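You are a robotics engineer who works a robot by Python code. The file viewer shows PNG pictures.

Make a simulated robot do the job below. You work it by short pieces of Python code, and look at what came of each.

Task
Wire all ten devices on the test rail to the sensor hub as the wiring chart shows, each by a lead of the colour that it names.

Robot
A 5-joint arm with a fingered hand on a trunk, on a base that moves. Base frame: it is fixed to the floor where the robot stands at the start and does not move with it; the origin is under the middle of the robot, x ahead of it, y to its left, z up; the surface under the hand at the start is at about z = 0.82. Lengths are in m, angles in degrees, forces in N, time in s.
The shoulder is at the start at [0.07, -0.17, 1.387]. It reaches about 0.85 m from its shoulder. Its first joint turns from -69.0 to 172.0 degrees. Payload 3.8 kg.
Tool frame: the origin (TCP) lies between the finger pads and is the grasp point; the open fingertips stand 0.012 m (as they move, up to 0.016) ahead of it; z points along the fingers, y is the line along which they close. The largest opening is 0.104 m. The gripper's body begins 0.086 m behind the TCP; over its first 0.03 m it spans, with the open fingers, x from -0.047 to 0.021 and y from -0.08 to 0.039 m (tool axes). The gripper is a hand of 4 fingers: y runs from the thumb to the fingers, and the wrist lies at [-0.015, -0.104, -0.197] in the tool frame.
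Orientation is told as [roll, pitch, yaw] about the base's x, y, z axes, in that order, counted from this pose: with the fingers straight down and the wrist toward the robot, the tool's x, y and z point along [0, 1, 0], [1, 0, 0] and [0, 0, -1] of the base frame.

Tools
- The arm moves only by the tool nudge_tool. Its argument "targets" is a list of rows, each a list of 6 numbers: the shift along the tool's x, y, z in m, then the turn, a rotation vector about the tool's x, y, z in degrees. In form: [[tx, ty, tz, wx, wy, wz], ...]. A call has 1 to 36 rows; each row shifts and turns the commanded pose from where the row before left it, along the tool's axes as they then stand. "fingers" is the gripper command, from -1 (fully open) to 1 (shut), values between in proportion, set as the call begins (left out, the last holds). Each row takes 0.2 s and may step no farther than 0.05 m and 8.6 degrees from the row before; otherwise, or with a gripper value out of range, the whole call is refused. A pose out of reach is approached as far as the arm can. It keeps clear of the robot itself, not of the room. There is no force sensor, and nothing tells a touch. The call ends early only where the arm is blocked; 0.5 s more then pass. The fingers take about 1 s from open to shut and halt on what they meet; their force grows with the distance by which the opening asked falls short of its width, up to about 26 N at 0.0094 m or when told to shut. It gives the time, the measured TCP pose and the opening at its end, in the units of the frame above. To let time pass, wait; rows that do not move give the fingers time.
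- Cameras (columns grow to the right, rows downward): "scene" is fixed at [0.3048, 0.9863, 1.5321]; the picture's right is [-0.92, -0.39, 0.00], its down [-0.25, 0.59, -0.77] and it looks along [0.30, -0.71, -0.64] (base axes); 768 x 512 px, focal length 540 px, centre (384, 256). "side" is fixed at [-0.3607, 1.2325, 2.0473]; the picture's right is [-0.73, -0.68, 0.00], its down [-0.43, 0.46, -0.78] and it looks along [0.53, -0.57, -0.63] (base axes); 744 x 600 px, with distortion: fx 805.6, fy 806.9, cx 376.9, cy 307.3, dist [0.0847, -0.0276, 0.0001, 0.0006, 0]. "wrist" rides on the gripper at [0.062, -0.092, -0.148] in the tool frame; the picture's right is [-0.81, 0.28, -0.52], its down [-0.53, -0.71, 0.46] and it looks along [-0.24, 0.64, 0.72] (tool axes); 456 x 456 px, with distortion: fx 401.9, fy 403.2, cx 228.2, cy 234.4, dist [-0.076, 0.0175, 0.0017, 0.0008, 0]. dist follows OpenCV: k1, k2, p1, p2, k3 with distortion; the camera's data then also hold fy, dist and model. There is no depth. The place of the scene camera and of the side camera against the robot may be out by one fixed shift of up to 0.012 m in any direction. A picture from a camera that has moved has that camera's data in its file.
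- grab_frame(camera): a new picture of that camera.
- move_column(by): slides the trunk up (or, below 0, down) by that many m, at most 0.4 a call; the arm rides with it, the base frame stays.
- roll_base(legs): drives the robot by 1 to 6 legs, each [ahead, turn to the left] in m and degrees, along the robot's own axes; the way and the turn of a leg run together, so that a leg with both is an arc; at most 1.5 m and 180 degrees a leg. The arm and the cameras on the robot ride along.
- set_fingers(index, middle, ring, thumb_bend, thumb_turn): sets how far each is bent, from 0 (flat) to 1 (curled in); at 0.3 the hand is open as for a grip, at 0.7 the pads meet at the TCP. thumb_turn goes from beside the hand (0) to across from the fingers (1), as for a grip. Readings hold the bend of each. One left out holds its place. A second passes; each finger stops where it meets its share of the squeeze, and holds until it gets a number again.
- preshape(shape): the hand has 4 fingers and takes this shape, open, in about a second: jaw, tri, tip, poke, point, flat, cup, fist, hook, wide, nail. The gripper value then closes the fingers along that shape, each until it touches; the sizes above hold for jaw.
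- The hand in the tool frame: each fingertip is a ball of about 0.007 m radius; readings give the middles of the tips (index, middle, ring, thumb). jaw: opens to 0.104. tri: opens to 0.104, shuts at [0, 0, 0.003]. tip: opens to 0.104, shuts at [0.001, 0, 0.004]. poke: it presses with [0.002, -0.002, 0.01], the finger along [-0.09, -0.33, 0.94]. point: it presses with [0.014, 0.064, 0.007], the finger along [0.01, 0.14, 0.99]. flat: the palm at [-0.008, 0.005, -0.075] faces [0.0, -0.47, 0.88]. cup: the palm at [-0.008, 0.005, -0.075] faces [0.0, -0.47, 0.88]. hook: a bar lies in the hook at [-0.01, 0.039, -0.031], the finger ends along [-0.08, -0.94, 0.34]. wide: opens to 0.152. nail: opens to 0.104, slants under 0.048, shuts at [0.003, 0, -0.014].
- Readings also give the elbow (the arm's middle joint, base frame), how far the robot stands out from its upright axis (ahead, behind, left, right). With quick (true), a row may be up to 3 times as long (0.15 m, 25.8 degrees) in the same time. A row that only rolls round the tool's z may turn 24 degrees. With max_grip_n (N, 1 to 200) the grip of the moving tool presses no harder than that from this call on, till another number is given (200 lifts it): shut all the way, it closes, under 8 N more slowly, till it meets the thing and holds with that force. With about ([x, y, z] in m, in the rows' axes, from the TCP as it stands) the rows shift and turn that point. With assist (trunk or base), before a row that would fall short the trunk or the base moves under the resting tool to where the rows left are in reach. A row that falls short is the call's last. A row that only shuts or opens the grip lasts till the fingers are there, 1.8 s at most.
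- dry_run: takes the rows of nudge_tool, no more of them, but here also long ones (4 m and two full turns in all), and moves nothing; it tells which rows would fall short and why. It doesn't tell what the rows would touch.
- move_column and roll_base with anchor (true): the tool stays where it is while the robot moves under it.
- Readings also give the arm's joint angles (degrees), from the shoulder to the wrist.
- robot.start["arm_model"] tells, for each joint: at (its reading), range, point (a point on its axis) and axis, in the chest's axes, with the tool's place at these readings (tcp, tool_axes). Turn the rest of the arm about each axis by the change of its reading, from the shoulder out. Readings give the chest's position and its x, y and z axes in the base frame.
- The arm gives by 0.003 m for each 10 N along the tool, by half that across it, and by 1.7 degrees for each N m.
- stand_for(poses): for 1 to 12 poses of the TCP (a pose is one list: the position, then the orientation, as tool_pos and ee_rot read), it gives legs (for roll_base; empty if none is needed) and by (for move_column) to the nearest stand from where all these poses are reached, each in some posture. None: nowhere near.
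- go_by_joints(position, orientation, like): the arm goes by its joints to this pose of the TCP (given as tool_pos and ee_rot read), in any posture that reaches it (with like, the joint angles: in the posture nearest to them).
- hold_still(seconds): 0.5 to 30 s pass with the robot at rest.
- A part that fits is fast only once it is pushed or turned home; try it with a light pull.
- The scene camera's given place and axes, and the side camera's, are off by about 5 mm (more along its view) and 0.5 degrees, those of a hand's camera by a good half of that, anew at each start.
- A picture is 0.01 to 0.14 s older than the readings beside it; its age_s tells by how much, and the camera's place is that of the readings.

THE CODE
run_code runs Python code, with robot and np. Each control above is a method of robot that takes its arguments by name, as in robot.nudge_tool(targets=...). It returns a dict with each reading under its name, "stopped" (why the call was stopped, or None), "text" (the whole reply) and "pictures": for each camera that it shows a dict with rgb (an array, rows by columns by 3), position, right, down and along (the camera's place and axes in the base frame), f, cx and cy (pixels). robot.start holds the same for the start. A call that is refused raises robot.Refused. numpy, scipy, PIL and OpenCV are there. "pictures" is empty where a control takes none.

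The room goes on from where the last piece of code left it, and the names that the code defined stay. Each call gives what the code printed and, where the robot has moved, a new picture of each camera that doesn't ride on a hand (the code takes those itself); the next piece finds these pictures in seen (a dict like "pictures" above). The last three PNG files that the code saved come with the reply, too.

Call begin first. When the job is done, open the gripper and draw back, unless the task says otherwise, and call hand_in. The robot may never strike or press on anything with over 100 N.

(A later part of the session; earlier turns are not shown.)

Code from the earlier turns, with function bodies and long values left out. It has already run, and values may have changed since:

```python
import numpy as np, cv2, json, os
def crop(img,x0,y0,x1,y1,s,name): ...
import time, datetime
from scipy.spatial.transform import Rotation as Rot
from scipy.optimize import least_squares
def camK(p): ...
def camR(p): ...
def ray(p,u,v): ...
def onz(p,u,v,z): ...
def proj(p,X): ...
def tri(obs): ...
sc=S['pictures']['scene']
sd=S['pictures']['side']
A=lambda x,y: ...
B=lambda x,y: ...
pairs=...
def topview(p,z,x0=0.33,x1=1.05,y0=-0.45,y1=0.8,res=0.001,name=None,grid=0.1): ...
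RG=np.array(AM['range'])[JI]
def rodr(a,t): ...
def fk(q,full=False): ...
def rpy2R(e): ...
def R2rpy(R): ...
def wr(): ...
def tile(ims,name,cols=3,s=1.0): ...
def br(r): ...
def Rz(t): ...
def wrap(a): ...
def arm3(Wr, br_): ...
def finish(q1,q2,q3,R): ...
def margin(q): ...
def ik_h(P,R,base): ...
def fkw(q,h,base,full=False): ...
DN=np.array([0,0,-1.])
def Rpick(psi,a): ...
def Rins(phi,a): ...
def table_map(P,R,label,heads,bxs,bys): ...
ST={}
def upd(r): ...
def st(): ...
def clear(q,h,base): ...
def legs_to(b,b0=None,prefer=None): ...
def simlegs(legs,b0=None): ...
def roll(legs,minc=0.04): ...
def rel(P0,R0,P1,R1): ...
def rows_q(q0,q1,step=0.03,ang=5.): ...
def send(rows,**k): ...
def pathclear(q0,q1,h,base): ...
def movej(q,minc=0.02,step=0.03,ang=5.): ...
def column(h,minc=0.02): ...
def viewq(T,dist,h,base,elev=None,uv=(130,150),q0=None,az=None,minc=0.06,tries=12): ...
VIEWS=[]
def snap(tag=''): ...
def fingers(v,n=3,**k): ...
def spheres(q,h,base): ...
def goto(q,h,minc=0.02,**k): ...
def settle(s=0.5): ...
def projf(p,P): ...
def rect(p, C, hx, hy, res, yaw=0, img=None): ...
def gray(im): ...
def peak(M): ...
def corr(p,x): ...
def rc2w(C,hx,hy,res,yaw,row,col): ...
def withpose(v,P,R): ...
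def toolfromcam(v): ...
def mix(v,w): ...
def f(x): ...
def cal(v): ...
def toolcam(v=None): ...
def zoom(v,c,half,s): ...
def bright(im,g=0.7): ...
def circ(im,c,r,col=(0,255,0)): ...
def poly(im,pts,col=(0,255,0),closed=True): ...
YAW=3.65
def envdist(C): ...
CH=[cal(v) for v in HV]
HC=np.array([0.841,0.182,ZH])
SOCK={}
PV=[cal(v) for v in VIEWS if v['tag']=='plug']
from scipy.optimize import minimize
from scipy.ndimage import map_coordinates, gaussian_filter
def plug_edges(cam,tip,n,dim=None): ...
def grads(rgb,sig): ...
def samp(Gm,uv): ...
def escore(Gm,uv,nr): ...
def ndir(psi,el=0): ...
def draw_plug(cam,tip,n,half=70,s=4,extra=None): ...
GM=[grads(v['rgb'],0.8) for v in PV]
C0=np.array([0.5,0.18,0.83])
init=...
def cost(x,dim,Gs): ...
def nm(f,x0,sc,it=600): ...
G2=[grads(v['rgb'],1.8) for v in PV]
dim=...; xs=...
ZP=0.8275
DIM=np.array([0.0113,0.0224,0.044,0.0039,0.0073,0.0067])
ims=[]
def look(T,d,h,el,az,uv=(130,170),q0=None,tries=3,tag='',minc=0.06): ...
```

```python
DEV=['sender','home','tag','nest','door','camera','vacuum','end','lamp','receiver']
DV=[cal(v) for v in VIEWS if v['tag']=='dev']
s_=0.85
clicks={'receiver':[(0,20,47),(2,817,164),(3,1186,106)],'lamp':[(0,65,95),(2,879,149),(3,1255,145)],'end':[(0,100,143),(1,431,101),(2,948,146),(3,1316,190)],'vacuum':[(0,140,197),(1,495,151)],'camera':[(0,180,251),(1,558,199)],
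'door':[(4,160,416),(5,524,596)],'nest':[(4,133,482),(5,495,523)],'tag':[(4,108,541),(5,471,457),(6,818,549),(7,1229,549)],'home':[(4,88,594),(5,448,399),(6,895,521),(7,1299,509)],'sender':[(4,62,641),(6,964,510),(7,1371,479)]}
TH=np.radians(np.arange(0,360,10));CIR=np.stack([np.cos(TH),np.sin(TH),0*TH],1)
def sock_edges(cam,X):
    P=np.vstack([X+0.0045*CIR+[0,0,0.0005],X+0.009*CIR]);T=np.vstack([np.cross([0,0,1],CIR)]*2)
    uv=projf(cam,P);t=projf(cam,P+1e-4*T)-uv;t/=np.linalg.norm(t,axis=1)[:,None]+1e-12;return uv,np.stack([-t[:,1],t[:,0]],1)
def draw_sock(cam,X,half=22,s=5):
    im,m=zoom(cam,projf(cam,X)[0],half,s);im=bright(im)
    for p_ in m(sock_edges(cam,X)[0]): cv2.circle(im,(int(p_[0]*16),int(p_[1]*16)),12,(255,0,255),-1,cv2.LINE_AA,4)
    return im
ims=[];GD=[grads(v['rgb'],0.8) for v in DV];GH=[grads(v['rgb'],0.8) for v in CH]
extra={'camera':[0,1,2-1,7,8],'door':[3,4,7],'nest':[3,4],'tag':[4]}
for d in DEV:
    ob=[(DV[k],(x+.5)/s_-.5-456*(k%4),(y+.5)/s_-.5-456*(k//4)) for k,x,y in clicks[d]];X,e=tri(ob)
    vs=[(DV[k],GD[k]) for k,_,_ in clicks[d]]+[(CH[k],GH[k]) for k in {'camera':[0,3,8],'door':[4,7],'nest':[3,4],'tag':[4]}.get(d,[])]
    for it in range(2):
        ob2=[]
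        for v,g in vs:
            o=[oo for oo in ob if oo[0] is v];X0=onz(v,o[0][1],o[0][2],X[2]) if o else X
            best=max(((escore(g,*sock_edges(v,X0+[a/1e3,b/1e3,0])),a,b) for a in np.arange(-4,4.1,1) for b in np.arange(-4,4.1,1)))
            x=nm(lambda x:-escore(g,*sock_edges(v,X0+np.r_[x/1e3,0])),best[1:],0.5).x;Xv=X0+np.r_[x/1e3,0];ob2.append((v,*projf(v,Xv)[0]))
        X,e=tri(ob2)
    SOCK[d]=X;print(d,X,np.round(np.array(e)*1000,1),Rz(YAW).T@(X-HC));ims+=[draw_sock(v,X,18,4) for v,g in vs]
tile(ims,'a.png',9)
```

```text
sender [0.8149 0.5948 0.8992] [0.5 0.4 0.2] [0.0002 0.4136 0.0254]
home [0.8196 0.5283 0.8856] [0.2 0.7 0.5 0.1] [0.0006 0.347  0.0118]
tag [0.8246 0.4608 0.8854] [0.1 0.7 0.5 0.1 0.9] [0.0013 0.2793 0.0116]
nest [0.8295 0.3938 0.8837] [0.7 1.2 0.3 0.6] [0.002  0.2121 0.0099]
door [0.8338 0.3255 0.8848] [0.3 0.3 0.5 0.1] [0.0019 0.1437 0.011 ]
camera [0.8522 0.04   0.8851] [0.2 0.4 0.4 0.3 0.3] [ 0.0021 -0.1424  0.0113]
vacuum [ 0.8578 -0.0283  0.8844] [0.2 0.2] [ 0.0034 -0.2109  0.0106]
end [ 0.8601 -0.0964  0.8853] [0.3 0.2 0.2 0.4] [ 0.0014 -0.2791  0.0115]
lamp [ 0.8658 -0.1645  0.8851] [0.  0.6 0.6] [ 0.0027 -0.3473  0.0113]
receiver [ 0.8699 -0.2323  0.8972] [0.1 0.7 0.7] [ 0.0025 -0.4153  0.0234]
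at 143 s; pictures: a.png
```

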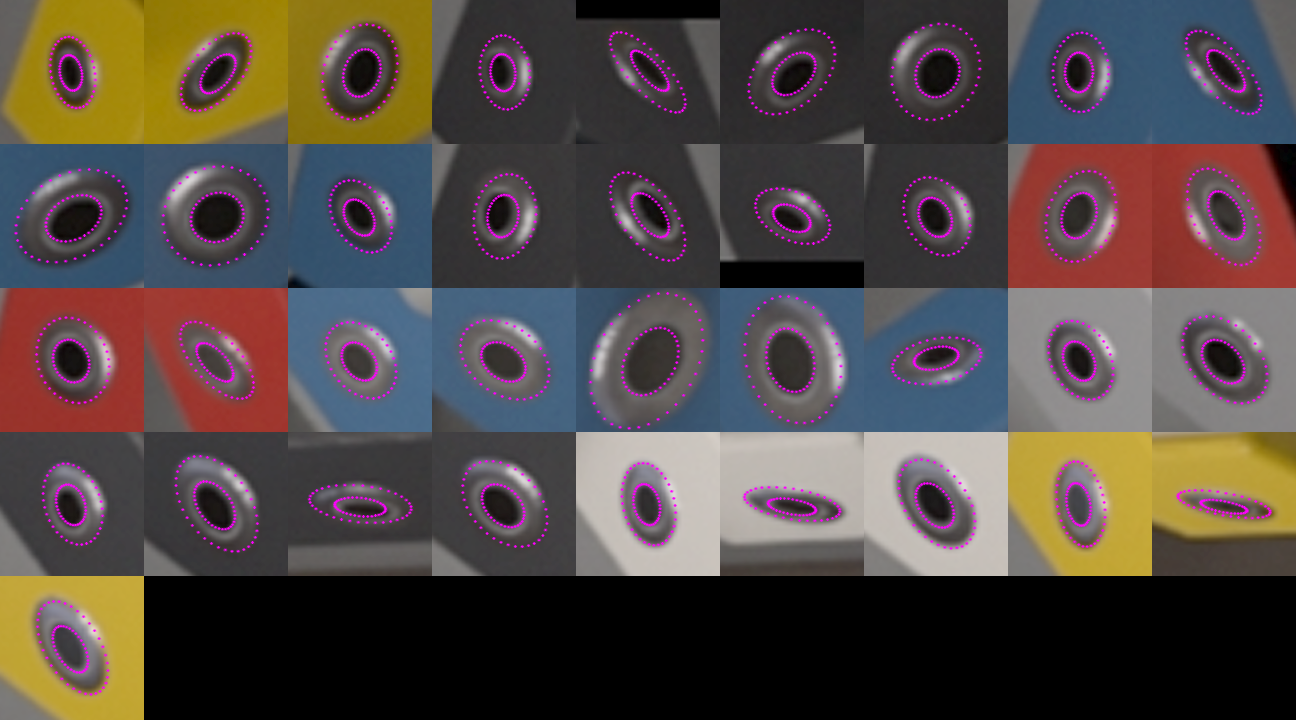

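```python
for k,d in enumerate(DEV):
    v=(0.143+0.0679*(4-k)) if k<5 else -(0.143+0.068*(k-5));SOCK[d]=HC+Rz(YAW)@np.array([0.0018-0.0025*v,v,0.0242 if k in(0,9) else 0.0112])
names={'recv':'receiver','lamp':'lamp','end':'end','vac':'vacuum','cam':'camera','door':'door','nest':'nest','h1':1,'h5':5,'h6':6,'h10':10}
o_sc=[(SOCK[n],A(*pairs[k][0])) for k,n in names.items()]+[(SOCK['sender'],(130+131/3-.33,230+336/3-.33))]
o_sd=[(SOCK[n],B(*pairs[k][1])) for k,n in names.items()]+[(SOCK['sender'],B(88,935))]
for x,a_,b_ in zip(xs,[(915,42),(975,53),(1048,199),(1070,156)],[(1031,179),(1087,209),(1064,384),(1118,346)]):
    o_sc.append((x[:3]/1000,(130+a_[0]/3-.33,230+a_[1]/3-.33)));o_sd.append((x[:3]/1000,(160+b_[0]/4-.375,290+b_[1]/4-.375)))
FX={}
for nme,c,o in(('scene',sc,o_sc),('side',sd,o_sd)):
    s=least_squares(lambda x:np.r_[np.concatenate([projf(corr(c,x),X)[0]-uv for X,uv in o])/0.5,x[:3]/0.01,x[3:]/0.01],np.zeros(6),x_scale=0.001,loss='soft_l1');FX[nme]=s.x;print(nme,s.x,np.round(s.fun[:-6]*0.5,1))
def fixed(n): return corr(robot.grab_frame(camera=n)['pictures'][n],FX[n])
LEGS=[(0.39,0.69),(0.45,-0.35),(0.45,-0.43)]
def base_ok(b): return b[0]<=0.15-0.064*b[1] and -0.8<b[1]<0.5 and all(np.hypot(b[0]-x,b[1]-y)>0.37 for x,y in LEGS)
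def jac(q,pt=np.zeros(3)):
    P,R=fk(q);J=np.zeros((6,5))
    for i in range(5):
        d=np.zeros(5);d[i]=0.01;P2,R2=fk(q+d);J[:3,i]=(P2+R2@pt-P-R@pt)/0.01*1000;J[3:,i]=Rot.from_matrix(R2@R.T).as_rotvec(degrees=True)/0.01
    return J
def cond_axis(q,ax_t):
    # worst joint degrees per mm of shift, with the turn about ax_t (tool frame) free
    J=jac(q);P,R=fk(q);a=R@ax_t;b=np.cross(a,[0.3,0.5,0.8]);b/=np.linalg.norm(b);c=np.cross(a,b);M=np.vstack([J[:3],b@J[3:],c@J[3:]]);Mi=np.linalg.inv(M)
    return np.linalg.norm(Mi[:,:3],2),np.linalg.norm(a@J[3:]@Mi[:,:3])
PIN=np.array([0.0003,-0.0003,0.0035]);SG=0.034
def cands(P,R,base,ax_t,hmin=1.12,hmax=1.40):
    out=[]
    for h,q,sl in ik_h(P,R,base):
        if not hmin<h<hmax or margin(q)<7 or q[2]<28 or q[1]<8: continue
        k,kr=cond_axis(q,ax_t);C,rr=spheres(q,h,base);cl=(envdist(C)-rr)[-9:];cl=np.delete(cl,[1,2]).min()
        sc_=min(margin(q),25)/25-2*max(0,k-0.5)-4*max(0,kr-0.25)-20*max(0,0.06-cl)
        out.append(dict(score=sc_,base=np.array(base,float),h=h,q=q,k=k,kr=kr,cl=cl))
    return out
def pick_c(G,psi,a,base):
    R=Rpick(psi,a);return [dict(c,a=a) for c in cands(G-R@PIN,R,base,np.array([0,1.,0]))]
def ins_c(X,a,base,phis):
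    out=[]
    for ph in phis:
        R=Rins(ph,a);out+=[dict(c,phi=ph) for c in cands(X+[0,0,SG]-R@PIN,R,base,R.T@DN)]
    return out
def show(c): print({k:(np.round(v,3) if not isinstance(v,str) else v) for k,v in c.items()})
GRID=[(bx,by,th) for bx in np.arange(-0.2,0.2,0.04) for by in np.arange(-0.8,0.5,0.05) for th in range(10,131,10) if base_ok((bx,by))]
t0=time.time();G=xs[2][:3]/1000-SG*ndir(177);G[2]=ZP
cp=sorted([c for b in GRID for c in pick_c(G,177,60,b)],key=lambda c:-c['score']);print(len(cp),time.time()-t0)
for c in cp[:8]: show(c)
ci=sorted([c for b in GRID for c in ins_c(SOCK['sender'],60,b,[0,20])],key=lambda c:-c['score']);print(len(ci),time.time()-t0)
for c in ci[:8]: show(c)
both=[(min(c['score'],d['score']),c,d) for c in cp for d in ins_c(SOCK['sender'],60,c['base'],range(-30,61,10))]
for s_,c,d in sorted(both,key=lambda t:-t[0])[:3]: show(c);show(d)
```

```text
scene [ 0.0103 -0.0043  0.0047 -0.0006 -0.0037  0.0029] [ 0.  -0.4  0.2  0.2 -0.3  0.   0.1  0.  -0.4 -0.2 -0.2  0.4 -0.2  0.3  0.5 -0.2 -0.1  0.2  0.2 -0.2 -0.4 -0.   0.2 -0.5  0.6 -0.  -0.3  0.4  0.4 -0.1 -0.1
  0.1]
side [ 0.0012  0.0035  0.0074  0.0052  0.0006 -0.0033] [-0.  -0.3  0.1  0.3 -0.4 -0.5  0.2 -0.1  0.1 -0.1 -0.2 -0.  -0.   0.2  0.3 -0.  -0.   0.4 -0.1 -0.1  0.2  0.4  0.2 -0.1 -0.4 -0.2 -0.3 -0.2  0.2  0.3  0.
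  0.1]
261 3.078666925430298
{'score': np.float64(0.569), 'base': array([  0. ,  -0.1, 120. ]), 'h': np.float64(1.397), 'q': array([-44.138,  47.63 ,  36.017,  54.534,  91.063]), 'k': np.float64(0.489), 'kr': np.float64(0.326), 'cl': np.float64(0.124), 'a': np.int64(60)}
{'score': np.float64(0.528), 'base': array([ -0.04,  -0.15, 120.  ]), 'h': np.float64(1.341), 'q': array([-44.049,  55.478,  30.861,  59.637,  98.911]), 'k': np.float64(0.506), 'kr': np.float64(0.334), 'cl': np.float64(0.124), 'a': np.int64(60)}
{'score': np.float64(0.474), 'base': array([-0.16, -0.05, 80.  ]), 'h': np.float64(1.12), 'q': array([-46.663,  99.205,  57.337,  61.073, 113.618]), 'k': np.float64(0.418), 'kr': np.float64(0.325), 'cl': np.float64(0.124), 'a': np.int64(60)}
{'score': np.float64(0.466), 'base': array([ -0.12,  -0.1 , 110.  ]), 'h': np.float64(1.261), 'q': array([-47.655,  66.088,  28.612,  69.721, 102.336]), 'k': np.float64(0.44), 'kr': np.float64(0.317), 'cl': np.float64(0.124), 'a': np.int64(60)}
{'score': np.float64(0.466), 'base': array([ -0.08,   0.05, 110.  ]), 'h': np.float64(1.346), 'q': array([-50.706,  49.941,  28.082,  71.883,  85.985]), 'k': np.float64(0.374), 'kr': np.float64(0.287), 'cl': np.float64(0.124), 'a': np.int64(60)}
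{'score': np.float64(0.455), 'base': array([ -0.16,  -0.15, 100.  ]), 'h': np.float64(1.14), 'q': array([-45.973,  85.83 ,  33.42 ,  71.265, 115.162]), 'k': np.float64(0.413), 'kr': np.float64(0.336), 'cl': np.float64(0.124), 'a': np.int64(60)}
{'score': np.float64(0.453), 'base': array([ -0.08,   0.  , 110.  ]), 'h': np.float64(1.341), 'q': array([-49.881,  53.748,  32.705,  66.751,  89.847]), 'k': np.float64(0.413), 'kr': np.float64(0.298), 'cl': np.float64(0.124), 'a': np.int64(60)}
{'score': np.float64(0.45), 'base': array([ -0.04,   0.1 , 110.  ]), 'h': np.float64(1.382), 'q': array([-52.42 ,  43.252,  32.562,  68.583,  79.182]), 'k': np.float64(0.348), 'kr': np.float64(0.273), 'cl': np.float64(0.124), 'a': np.int64(60)}
154 6.709703207015991
{'score': np.float64(1.0), 'base': array([ 0.08,  0.15, 60.  ]), 'h': np.float64(1.19), 'q': array([ 42.351,  18.728,  67.383, -45.577, -55.825]), 'k': np.float64(0.488), 'kr': np.float64(0.09), 'cl': np.float64(0.082), 'phi': np.int64(0)}
{'score': np.float64(1.0), 'base': array([ 0.08,  0.25, 70.  ]), 'h': np.float64(1.329), 'q': array([ 10.411,  39.554,  74.407, -28.637, -27.736]), 'k': np.float64(0.488), 'kr': np.float64(0.119), 'cl': np.float64(0.158), 'phi': np.int64(0)}
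{'score': np.float64(1.0), 'base': array([ 0.12,  0.1 , 80.  ]), 'h': np.float64(1.216), 'q': array([ 24.641,  41.137,  77.15 , -48.391, -30.12 ]), 'k': np.float64(0.473), 'kr': np.float64(0.117), 'cl': np.float64(0.106), 'phi': np.int64(0)}
{'score': np.float64(1.0), 'base': array([ 0.12,  0.15, 70.  ]), 'h': np.float64(1.209), 'q': array([ 27.616,  31.467,  82.804, -51.112, -40.527]), 'k': np.float64(0.416), 'kr': np.float64(0.106), 'cl': np.float64(0.076), 'phi': np.int64(0)}
{'score': np.float64(1.0), 'base': array([ 0.12,  0.15, 80.  ]), 'h': np.float64(1.249), 'q': array([ 12.053,  46.912,  83.604, -45.763, -19.658]), 'k': np.float64(0.48), 'kr': np.float64(0.143), 'cl': np.float64(0.138), 'phi': np.int64(0)}
{'score': np.float64(1.0), 'base': array([ 0.12,  0.2 , 60.  ]), 'h': np.float64(1.22), 'q': array([ 28.517,  21.292,  84.901, -50.084, -50.457]), 'k': np.float64(0.389), 'kr': np.float64(0.097), 'cl': np.float64(0.067), 'phi': np.int64(0)}
{'score': np.float64(1.0), 'base': array([ 0.12,  0.2 , 70.  ]), 'h': np.float64(1.258), 'q': array([ 16.117,  36.222,  86.539, -45.277, -32.568]), 'k': np.float64(0.418), 'kr': np.float64(0.113), 'cl': np.float64(0.114), 'phi': np.int64(0)}
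{'score': np.float64(1.0), 'base': array([ 0.12,  0.25, 50.  ]), 'h': np.float64(1.298), 'q': array([ 25.989,  10.713,  76.533, -36.826, -60.321]), 'k': np.float64(0.422), 'kr': np.float64(0.083), 'cl': np.float64(0.122), 'phi': np.int64(0)}
{'score': np.float64(0.124), 'base': array([  0. ,   0.1, 100. ]), 'h': np.float64(1.386), 'q': array([-58.204,  50.339,  60.105,  49.135,  77.99 ]), 'k': np.float64(0.455), 'kr': np.float64(0.297), 'cl': np.float64(0.124), 'a': np.int64(60)}
{'score': np.float64(-0.068), 'base': array([  0. ,   0.1, 100. ]), 'h': np.float64(1.2), 'q': array([ 24.938,  64.149,  37.652, -38.205,  -7.961]), 'k': np.float64(1.029), 'kr': np.float64(0.252), 'cl': np.float64(0.173), 'phi': np.int64(-20)}
{'score': np.float64(-0.178), 'base': array([  0.04,   0.05, 100.  ]), 'h': np.float64(1.389), 'q': array([-57.484,  51.961,  71.827,  36.962,  79.707]), 'k': np.float64(0.566), 'kr': np.float64(0.346), 'cl': np.float64(0.124), 'a': np.int64(60)}
{'score': np.float64(-0.182), 'base': array([  0.04,   0.05, 100.  ]), 'h': np.float64(1.232), 'q': array([ 24.347,  59.732,  39.974, -32.228, -11.716]), 'k': np.float64(1.091), 'kr': np.float64(0.183), 'cl': np.float64(0.168), 'phi': np.int64(-10)}
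{'score': np.float64(0.2), 'base': array([ -0.04,   0.15, 100.  ]), 'h': np.float64(1.367), 'q': array([-58.61 ,  49.458,  47.311,  62.191,  77.056]), 'k': np.float64(0.383), 'kr': np.float64(0.274), 'cl': np.float64(0.124), 'a': np.int64(60)}
{'score': np.float64(-0.187), 'base': array([ -0.04,   0.15, 100.  ]), 'h': np.float64(1.127), 'q': array([ 34.08 ,  69.654,  33.048, -45.198, -12.955]), 'k': np.float64(0.986), 'kr': np.float64(0.304), 'cl': np.float64(0.156), 'phi': np.int64(-30)}
at 143 s; pictures: none, as the robot has not moved
```

```python
LO=RG[:,0]+2;HI=RG[:,1]-2;LO[2]=16;LO[1]=3
def ikq(P,R,h,base,q0,pt=np.zeros(3),wrot=(1,1,1),wq=0.002,minc=None,wp=1.0):
    # pt (tool frame) goes to P; wrot = weights (per degree, vs 1 per mm) about the tool axes, or a 3x3 matrix
    Wm=np.diag(wrot) if np.ndim(wrot)==1 else wrot
    def f(q):
        p,Rq=fkw(q,h,base);e=[wp*(p+Rq@pt-P)*1000,Wm@Rot.from_matrix(R.T@Rq).as_rotvec(degrees=True),wq*(q-q0)]
        if minc is not None: e.append([3000*max(0,minc-clear(q,h,base))])
        return np.concatenate(e)
    s=least_squares(f,np.clip(q0,LO+.1,HI-.1),bounds=(LO,HI),x_scale=10.,max_nfev=60);p,Rq=fkw(s.x,h,base)
    return s.x,(p+Rq@pt-P)*1000,Rot.from_matrix(R.T@Rq).as_rotvec(degrees=True)
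def legcost(b,b0=None):
    L=legs_to(b,b0);return 0.004*sum(abs(l[1]) for l in L)+0.5*sum(abs(l[0]) for l in L)
def drive(b,minc=0.05):
    for it in range(2):
        d=np.array(b[:2])-ST['base'][:2]
        if it==0 or np.linalg.norm(d)>0.025: L=legs_to(b)
        elif abs(wrap(b[2]-ST['base'][2]))>1.5: L=[[0,float(wrap(b[2]-ST['base'][2]))]]
        else: break
        if L and (abs(L[0][0])>0 or abs(L[0][1])>0.3 or len(L)>1):
            r=roll(L,minc)
            if r['stopped']: raise RuntimeError(r['stopped'])
def park(h=None):
    # hand high and near the body
    goto([-25,45,110,-30,np.clip(ST['q'][4],-60,90)],1.42 if h is None else h)
print(fk([-25,45,110,-30,60]))
G=xs[2][:3]/1000-SG*ndir(177);G[2]=ZP
cp=sorted([c for bx in np.arange(-0.12,0.1,0.02) for by in np.arange(-0.2,0.3,0.03) for th in range(80,126,5) for c in pick_c(G,177,60,(bx,by,th))],key=lambda c:-c['score']+legcost(c['base']))
for c in cp[:5]: show(c);print(legs_to(c['base']))
```

```text
(array([ 0.4384, -0.364 , -0.4458]), array([[ 0.2416,  0.8929,  0.3799],
       [ 0.9567, -0.2847,  0.0607],
       [ 0.1624,  0.3487, -0.9231]]))
{'score': np.float64(0.631), 'base': array([ -0.02,  -0.08, 120.  ]), 'h': np.float64(1.388), 'q': array([-44.165,  47.261,  30.084,  60.486,  90.694]), 'k': np.float64(0.449), 'kr': np.float64(0.31), 'cl': np.float64(0.124), 'a': np.int64(60)}
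[[0, 4.990874909914595], [-0.2474636336919023, 0], [0, 54.2657503620822]]
{'score': np.float64(0.609), 'base': array([ -0.04,  -0.11, 120.  ]), 'h': np.float64(1.359), 'q': array([-44.106,  51.562,  28.096,  62.435,  94.994]), 'k': np.float64(0.466), 'kr': np.float64(0.317), 'cl': np.float64(0.124), 'a': np.int64(60)}
[[0, 3.795890654775121], [-0.28309406563896744, 0], [0, 55.460734617221675]]
{'score': np.float64(0.578), 'base': array([ -0.02,  -0.11, 120.  ]), 'h': np.float64(1.377), 'q': array([-44.109,  50.024,  32.594,  57.939,  93.457]), 'k': np.float64(0.485), 'kr': np.float64(0.324), 'cl': np.float64(0.124), 'a': np.int64(60)}
[[0, 7.5596429716780165], [-0.27508953088040267, 0], [0, 51.69698230031878]]
{'score': np.float64(0.528), 'base': array([ -0.02,  -0.02, 115.  ]), 'h': np.float64(1.396), 'q': array([-47.746,  46.331,  37.01 ,  58.549,  86.166]), 'k': np.float64(0.427), 'kr': np.float64(0.3), 'cl': np.float64(0.124), 'a': np.int64(60)}
[[0, -2.298726703902446], [-0.19433540593520265, 0], [0, 56.55535197589924]]
{'score': np.float64(0.544), 'base': array([ -0.04,  -0.02, 115.  ]), 'h': np.float64(1.379), 'q': array([-47.557,  47.825,  32.649,  62.781,  87.666]), 'k': np.float64(0.417), 'kr': np.float64(0.298), 'cl': np.float64(0.124), 'a': np.int64(60)}
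[[0, -7.055666820373489], [-0.2055097321296488, 0], [0, 61.312292092370285]]
at 143 s; pictures: none, as the robot has not moved
```

```python
def park(h=1.44,q5=60):
    return goto([-30,60,110,-20,q5],max(h,ST['h']),0.05)
park();st()
drive([-0.01,-0.03,115]);st()
cs=pick_c(G,177,60,ST['base']);[show(c) for c in cs]
c=cs[0];n=ndir(177);Rp=Rpick(177,60)
hh=c['h']+0.05
q,ep,er=ikq(G-0.02*n+[0,0,0.055],Rp,hh,ST['base'],c['q'],PIN);print(q,ep,er,clear(q,hh,ST['base']))
goto(q,hh,0.015);settle();st();v=cal(snap('pick'))
def fit_table(v,tip,psi,z=ZP,search=4):
    g1=grads(v['rgb'],0.8);g2=grads(v['rgb'],1.8)
    f=lambda x,g:-escore(g,*plug_edges(v,np.r_[x[:2]/1000,z]+0.022*ndir(x[2]),ndir(x[2]))[:2])
    c0=(np.array(tip)-0.022*ndir(psi))[:2]*1000
    st_=sorted([(f(np.r_[c0+[a,b],psi+p_],g2),a,b,p_) for a in np.arange(-search,search+.1,2) for b in np.arange(-search,search+.1,2) for p_ in((-8,0,8) if search>3 else (0,))])[:3]
    best=min((nm(lambda x:f(x,g1),np.r_[c0+[a,b],psi+p_],[1,1,3],200) for _,a,b,p_ in st_),key=lambda s:s.fun)
    x=best.x;return np.r_[x[:2]/1000,z]+0.022*ndir(x[2]),x[2],-best.fun
tip,psi,s_=fit_table(v,xs[2][:3]/1000,177);print(tip,psi,s_)
tile([cv2.resize(v['rgb'],(640,640)),draw_plug(v,tip,ndir(psi),80,4)],'a.png',2)
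```

```text
t 150.1 stop None P [0.6346 0.3415 1.0251] rpy [0.0, -23.2, 60.7] q [-29.8  59.  110.3 -20.3  59.1] h 1.4395 base [ 0.0823  0.1459 60.7434] open 0.0304
t 154.5 stop None P [0.1582 0.5278 1.0267] rpy [-0.1, -23.1, 114.5] q [-30.   59.4 110.3 -20.3  59.4] h 1.4374 base [ -0.0098  -0.0326 114.525 ] open 0.0304
{'score': np.float64(0.483), 'base': array([ -0.01 ,  -0.033, 114.525]), 'h': np.float64(1.399), 'q': array([-47.981,  47.112,  41.324,  54.628,  86.596]), 'k': np.float64(0.453), 'kr': np.float64(0.31), 'cl': np.float64(0.124), 'a': np.int64(60)}
[-46.7412  47.4024  36.5755  57.2994  86.7553] [-0.208  -0.0633  0.2688] [-0.8155 -1.152   0.6067] 0.054905809361006426
t 160.1 stop None P [0.4745 0.2384 0.8851] rpy [28.8, -0.3, 86.1] q [-46.8  47.4  36.8  57.1  86.8] h 1.4499 base [ -0.011   -0.0326 114.4866] open 0.0304
[0.4194 0.242  0.8275] 179.7071866735285 0.25106060313134576
at 160 s; pictures: scene, side, a.png
```

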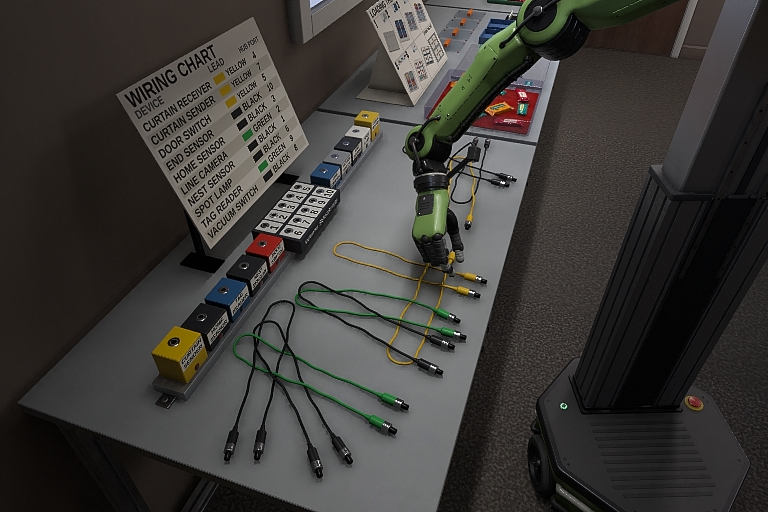

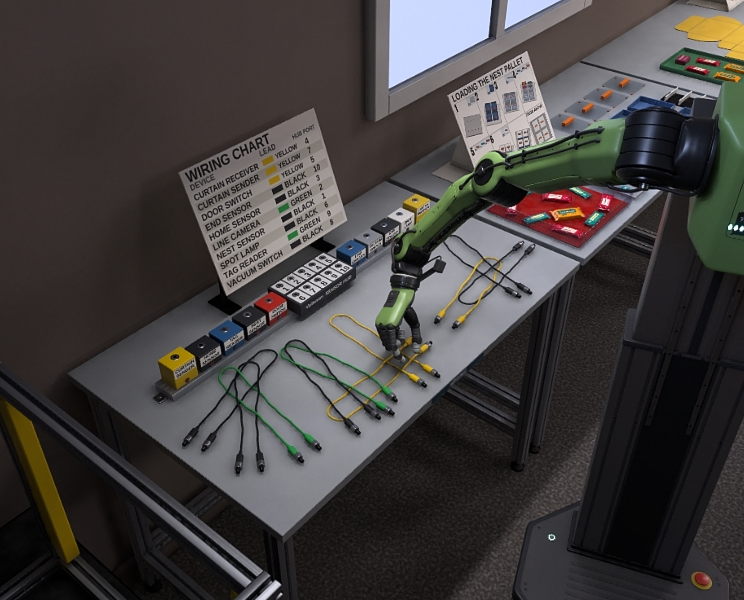

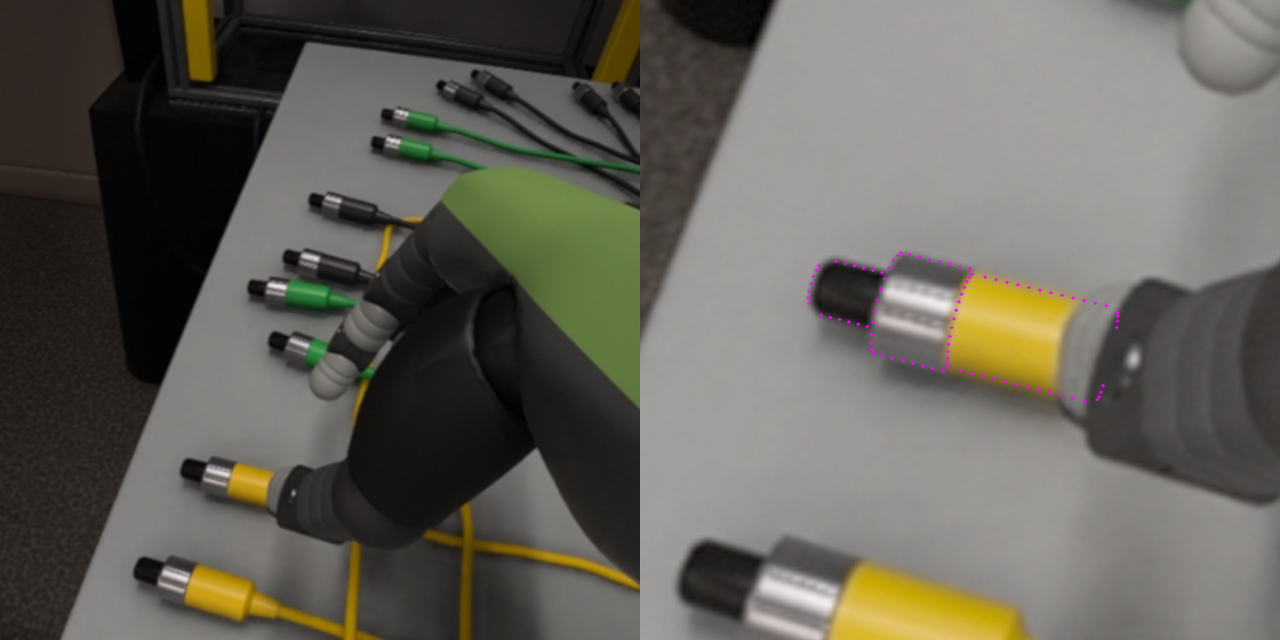

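```python
def est(tag=''):
    v=cal(snap(tag));Pf,Rf=fkw(ST['q'],ST['h'],ST['base']);ST['dP']=Pf-v['Pm'];ST['dR']=Rf@v['Rm'].T;return v
def tipmid(): t=np.array(ST['r']['fingertips']);return (t[0]+t[3])/2
def solve_h(P,R):
    sols=ik_h(P+ST['dP'],ST['dR']@R,ST['base']);h,q,_=min(sols,key=lambda s:np.abs(s[1]-ST['q']).max()+100*abs(s[0]-ST['h']));return q,h
psi=178.;G=tip-SG*ndir(psi);Rp=Rpick(psi,60)
fingers(0.52);print(ST['r']['fingertips'],ST['r']['opening'])
v=est();q,h=solve_h(G-Rp@PIN,Rp);print(q,h,ST['h'])
movej(q,0.0);column(ST['h']-0.035,-0.01);settle();v=est();st()
print('pinch',v['Pm']+v['Rm']@tipmid(),'G',G,[v['Pm']+v['Rm']@t for t in v['tips']],Rot.from_matrix(Rp.T@v['Rm']).as_rotvec(degrees=True))
def fixedzoom(X,half=45,s=7):
    out=[]
    for n_ in('scene','side'):
        c=fixed(n_);out.append(bright(zoom(c,projf(c,X)[0],half,s)[0]))
    return out
tile([cv2.resize(v['rgb'],(630,630))]+fixedzoom(G+[0,0,0.02]),'a.png',3,0.8)
```

```text
[[-0.0001, 0.0194, 0.0046], [-0.0091, -0.0039, -0.0466], [-0.0252, -0.0066, -0.055], [-0.0003, -0.0202, 0.0028]] 0.0233
[-48.5796  47.7491  41.9413  54.927   86.4808] 1.3959912685649105 1.4499
t 163.7 stop None P [0.456  0.2405 0.8499] rpy [29.8, -0.3, 87.9] q [-48.4  47.6  41.5  55.   86.2] h 1.4154 base [ -0.0104  -0.0322 114.4866] open 0.0232
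pinch [0.4549 0.2402 0.8468] G [0.4534 0.2409 0.8275] [array([0.4551, 0.26  , 0.8461]), array([0.4874, 0.2354, 0.886 ]), array([0.5055, 0.232 , 0.8853]), array([0.4547, 0.2204, 0.8474])] [-0.2232 -0.229  -0.0145]
at 164 s; pictures: scene, side, a.png
```

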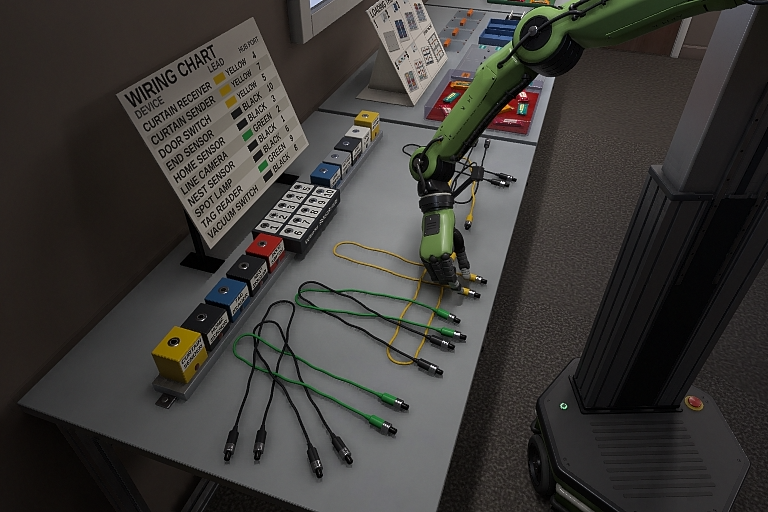

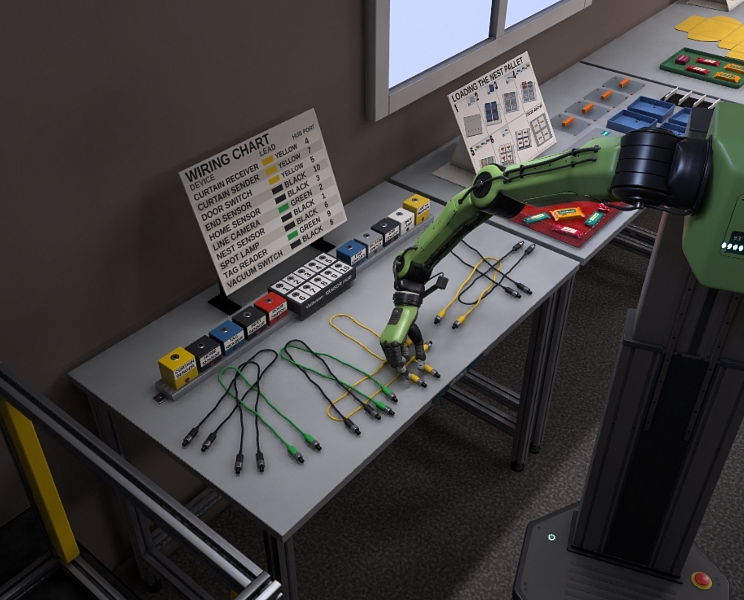

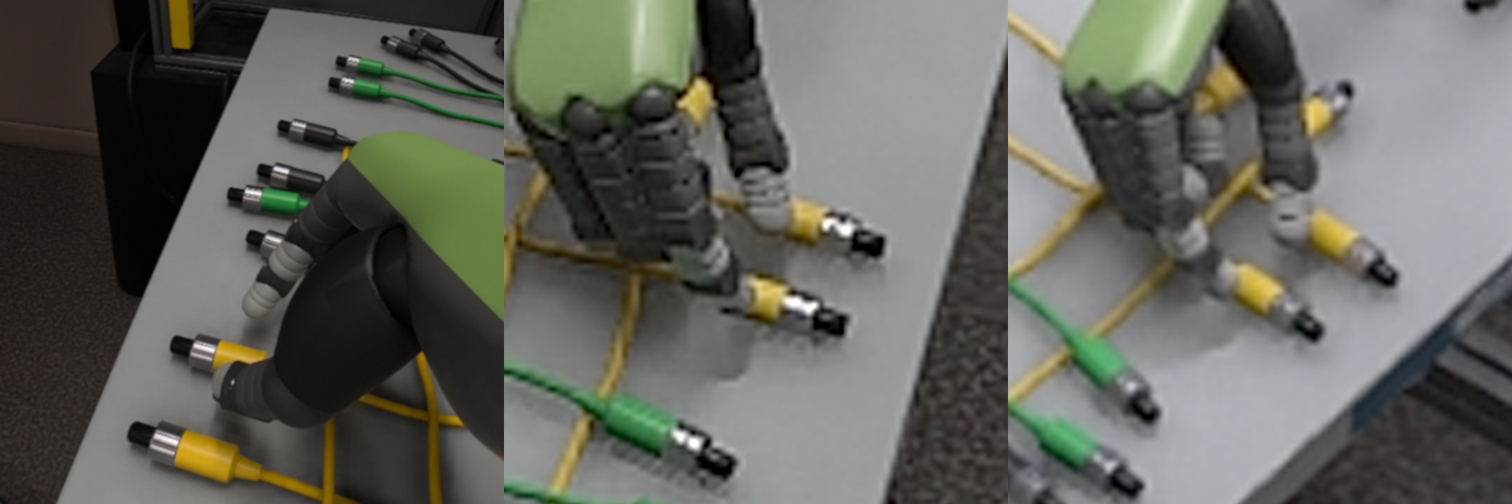

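```python
def col(by): return upd(robot.move_column(by=float(by)))
col(-0.0193);settle();v=est();st();print('pinch',v['Pm']+v['Rm']@tipmid(),ST['r']['fingertips']);ims=[v['rgb']]
r=fingers(1.0,5);settle();v=est();st();print('pinch',v['Pm']+v['Rm']@tipmid(),ST['r']['fingertips']);ims.append(v['rgb'])
tg=v['Rm'].T@(tip-v['Pm']);ng=v['Rm'].T@ndir(psi);print(tg,ng)
col(0.02);settle();v=est();st();print(ST['r']['fingertips']);ims.append(v['rgb'])
tile(ims,'a.png',3,1.1);tile(fixedzoom(G+[0,0,0.02]),'b.png',2)
```

```text
t 164.9 stop None P [0.4561 0.2414 0.8315] rpy [29.8, -0.1, 87.9] q [-48.4  47.7  41.6  54.9  86.4] h 1.3969 base [ -0.0106  -0.0343 114.4814] open 0.0282
pinch [0.4544 0.2407 0.8293] [[0.0, 0.0201, 0.0029], [-0.0091, -0.0039, -0.0466], [-0.0252, -0.0066, -0.055], [0.001, -0.0202, 0.0033]]
t 167.0 stop None P [0.4552 0.2424 0.8319] rpy [29.8, -0.1, 87.8] q [-48.3  47.7  41.6  55.1  86.3] h 1.3967 base [ -0.0115  -0.0326 114.489 ] open 0.008
pinch [0.4527 0.2422 0.8292] [[0.0015, 0.0106, 0.0041], [-0.0081, -0.0038, -0.0561], [-0.0244, -0.0054, -0.0645], [0.0007, -0.0106, 0.0034]]
[ 0.0291 -0.0014  0.0218] [ 0.8673 -0.0018  0.4977]
t 168.6 stop None P [0.4552 0.241  0.8507] rpy [29.9, 0.0, 87.9] q [-48.5  47.7  41.7  55.1  86.3] h 1.4161 base [ -0.0098  -0.0327 114.4814] open 0.0093
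[[0.0024, 0.0105, 0.0043], [-0.0088, -0.0021, -0.0585], [-0.0244, -0.0033, -0.0661], [0.0015, -0.0129, 0.0028]]
at 169 s; pictures: scene, side, a.png, b.png
```

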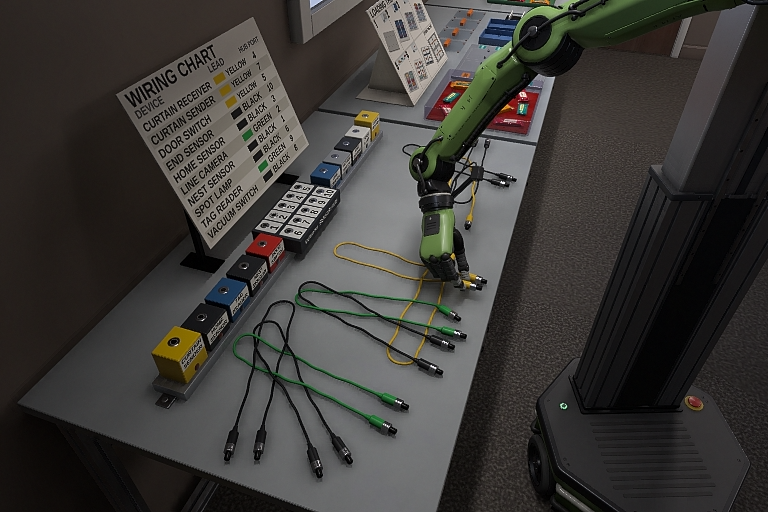

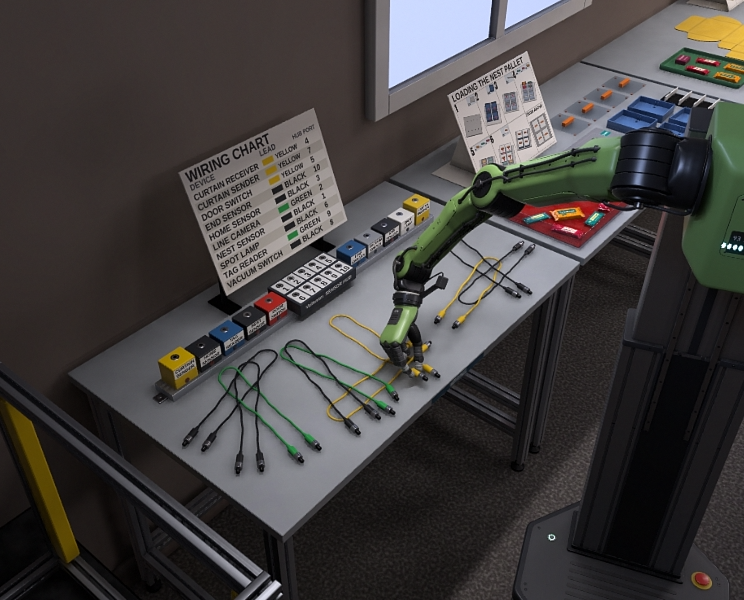

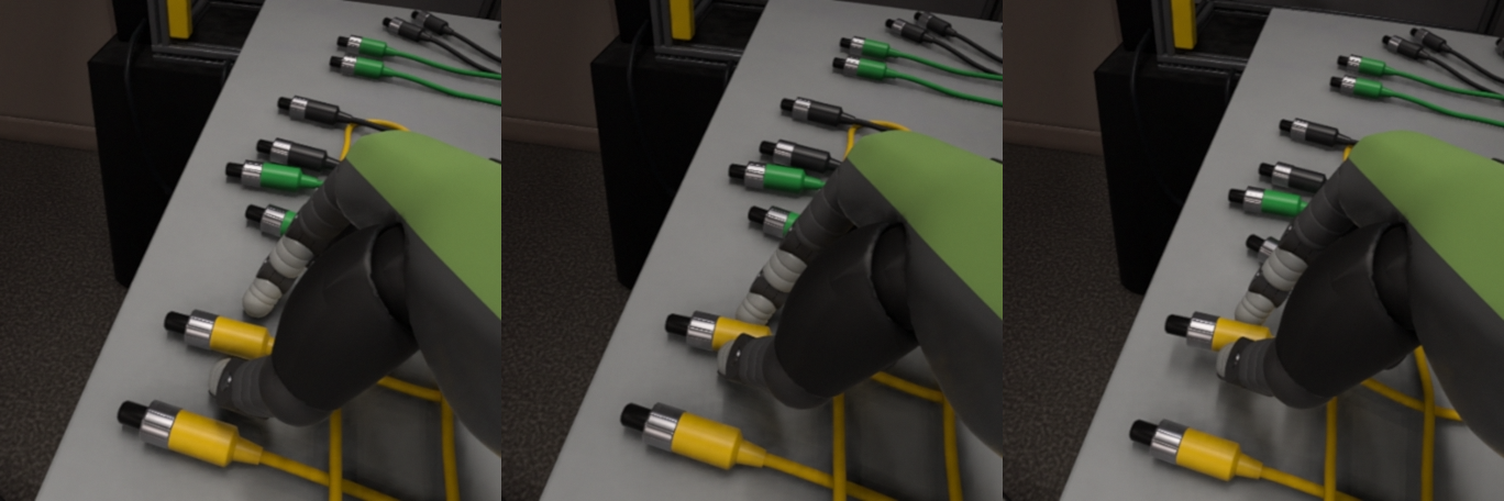

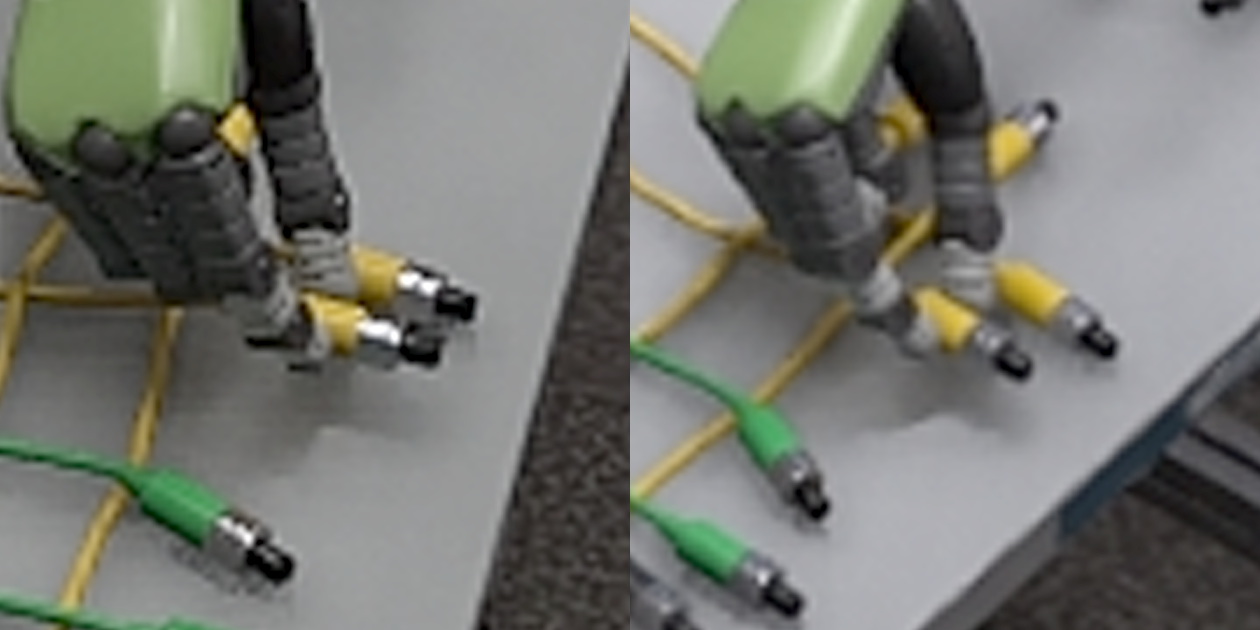

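```python
TC=toolcam()
def nt(a,b): a,b=np.radians([a,b]);return np.array([np.sin(a)*np.cos(b),np.sin(b),np.cos(a)*np.cos(b)])
def ab(n): return np.degrees(np.arctan2(n[0],n[2])),np.degrees(np.arcsin(n[1]))
def hand_edges(cam,tip,n):
    uv,nr,G_=plug_edges(cam,tip,n);keep=(G_!=6);idx=np.where(G_==2)[0];keep[idx[3:12]]=False;keep[idx[18:]]=False
    return uv[keep],nr[keep],G_[keep]
def fit_hand(vs,tip0,n0,sa=4.,sb=4.,sp=1.5,wide=False,wgt=900):
    g1=[grads(v['rgb'],0.8) for v in vs];g2=[grads(v['rgb'],1.6) for v in vs];cam=dict(TC);G0=tip0-SG*n0;a0,b0=ab(n0)
    def un(x): n=nt(x[3],x[4]);return x[:3]/1000+0.02*n,n
    def f(x,gs):
        t,n=un(x);e=hand_edges(cam,t,n);d=(t-SG*n-G0)*1000
        return -np.mean([escore(g,e[0],e[1]) for g in gs])+(d@d/sp**2+((x[3]-a0)/sa)**2+((x[4]-b0)/sb)**2)/wgt
    starts=[]
    for da in (np.arange(-24,25,6) if wide else (-4,0,4)):
        for db in (np.arange(-12,13,6) if wide else (-3,0,3)):
            for ds in (-3,0,3):
                n=nt(a0+da,b0+db);x=np.r_[(G0+(SG-0.02)*n)*1000+ds*n,a0+da,b0+db];starts.append((f(x,g2),x))
    starts.sort(key=lambda s:s[0])
    best=min((nm(lambda x:f(x,g1),nm(lambda x:f(x,g2),x,[1,1,1,3,3],120).x,[.5,.5,.5,2,2],300) for _,x in starts[:3]),key=lambda s:s.fun)
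    t,n=un(best.x);return t,n,-best.fun
def draw_hand(v,t,n,half=55,s=5,extra=None):
    c=dict(TC);c['rgb']=v['rgb'];return draw_plug(c,t,n,half,s,extra)
ims=[]
for v in VIEWS[-3:]:
    t,n,s_=fit_hand([v],tg,ng,8,8,3);print(t,ab(n),t-SG*n,s_)
    def ex(im,m):
        for k in(0,3):
            tt=v['tips'][k];circ(im,m(projf(TC,tt))[0],0.007*402/((tt-TC['position'])@TC['along'])*4)
    ims.append(draw_hand(v,t,n,60,4,ex))
tile(ims,'a.png',3)
```

```text
[ 0.0291 -0.0002  0.0227] (np.float64(57.04413724413693), np.float64(1.44490168460647)) [ 0.0006 -0.0011  0.0042] 0.2743706080882093
[ 0.0287 -0.0013  0.0229] (np.float64(56.69951873283059), np.float64(-1.3358750790652287)) [ 0.0003 -0.0005  0.0042] 0.26197702930853073
[ 0.029  -0.0016  0.0239] (np.float64(57.25147575825808), np.float64(-2.652606339983103)) [ 0.0005 -0.      0.0055] 0.2845657309891845
at 169 s; pictures: a.png
```

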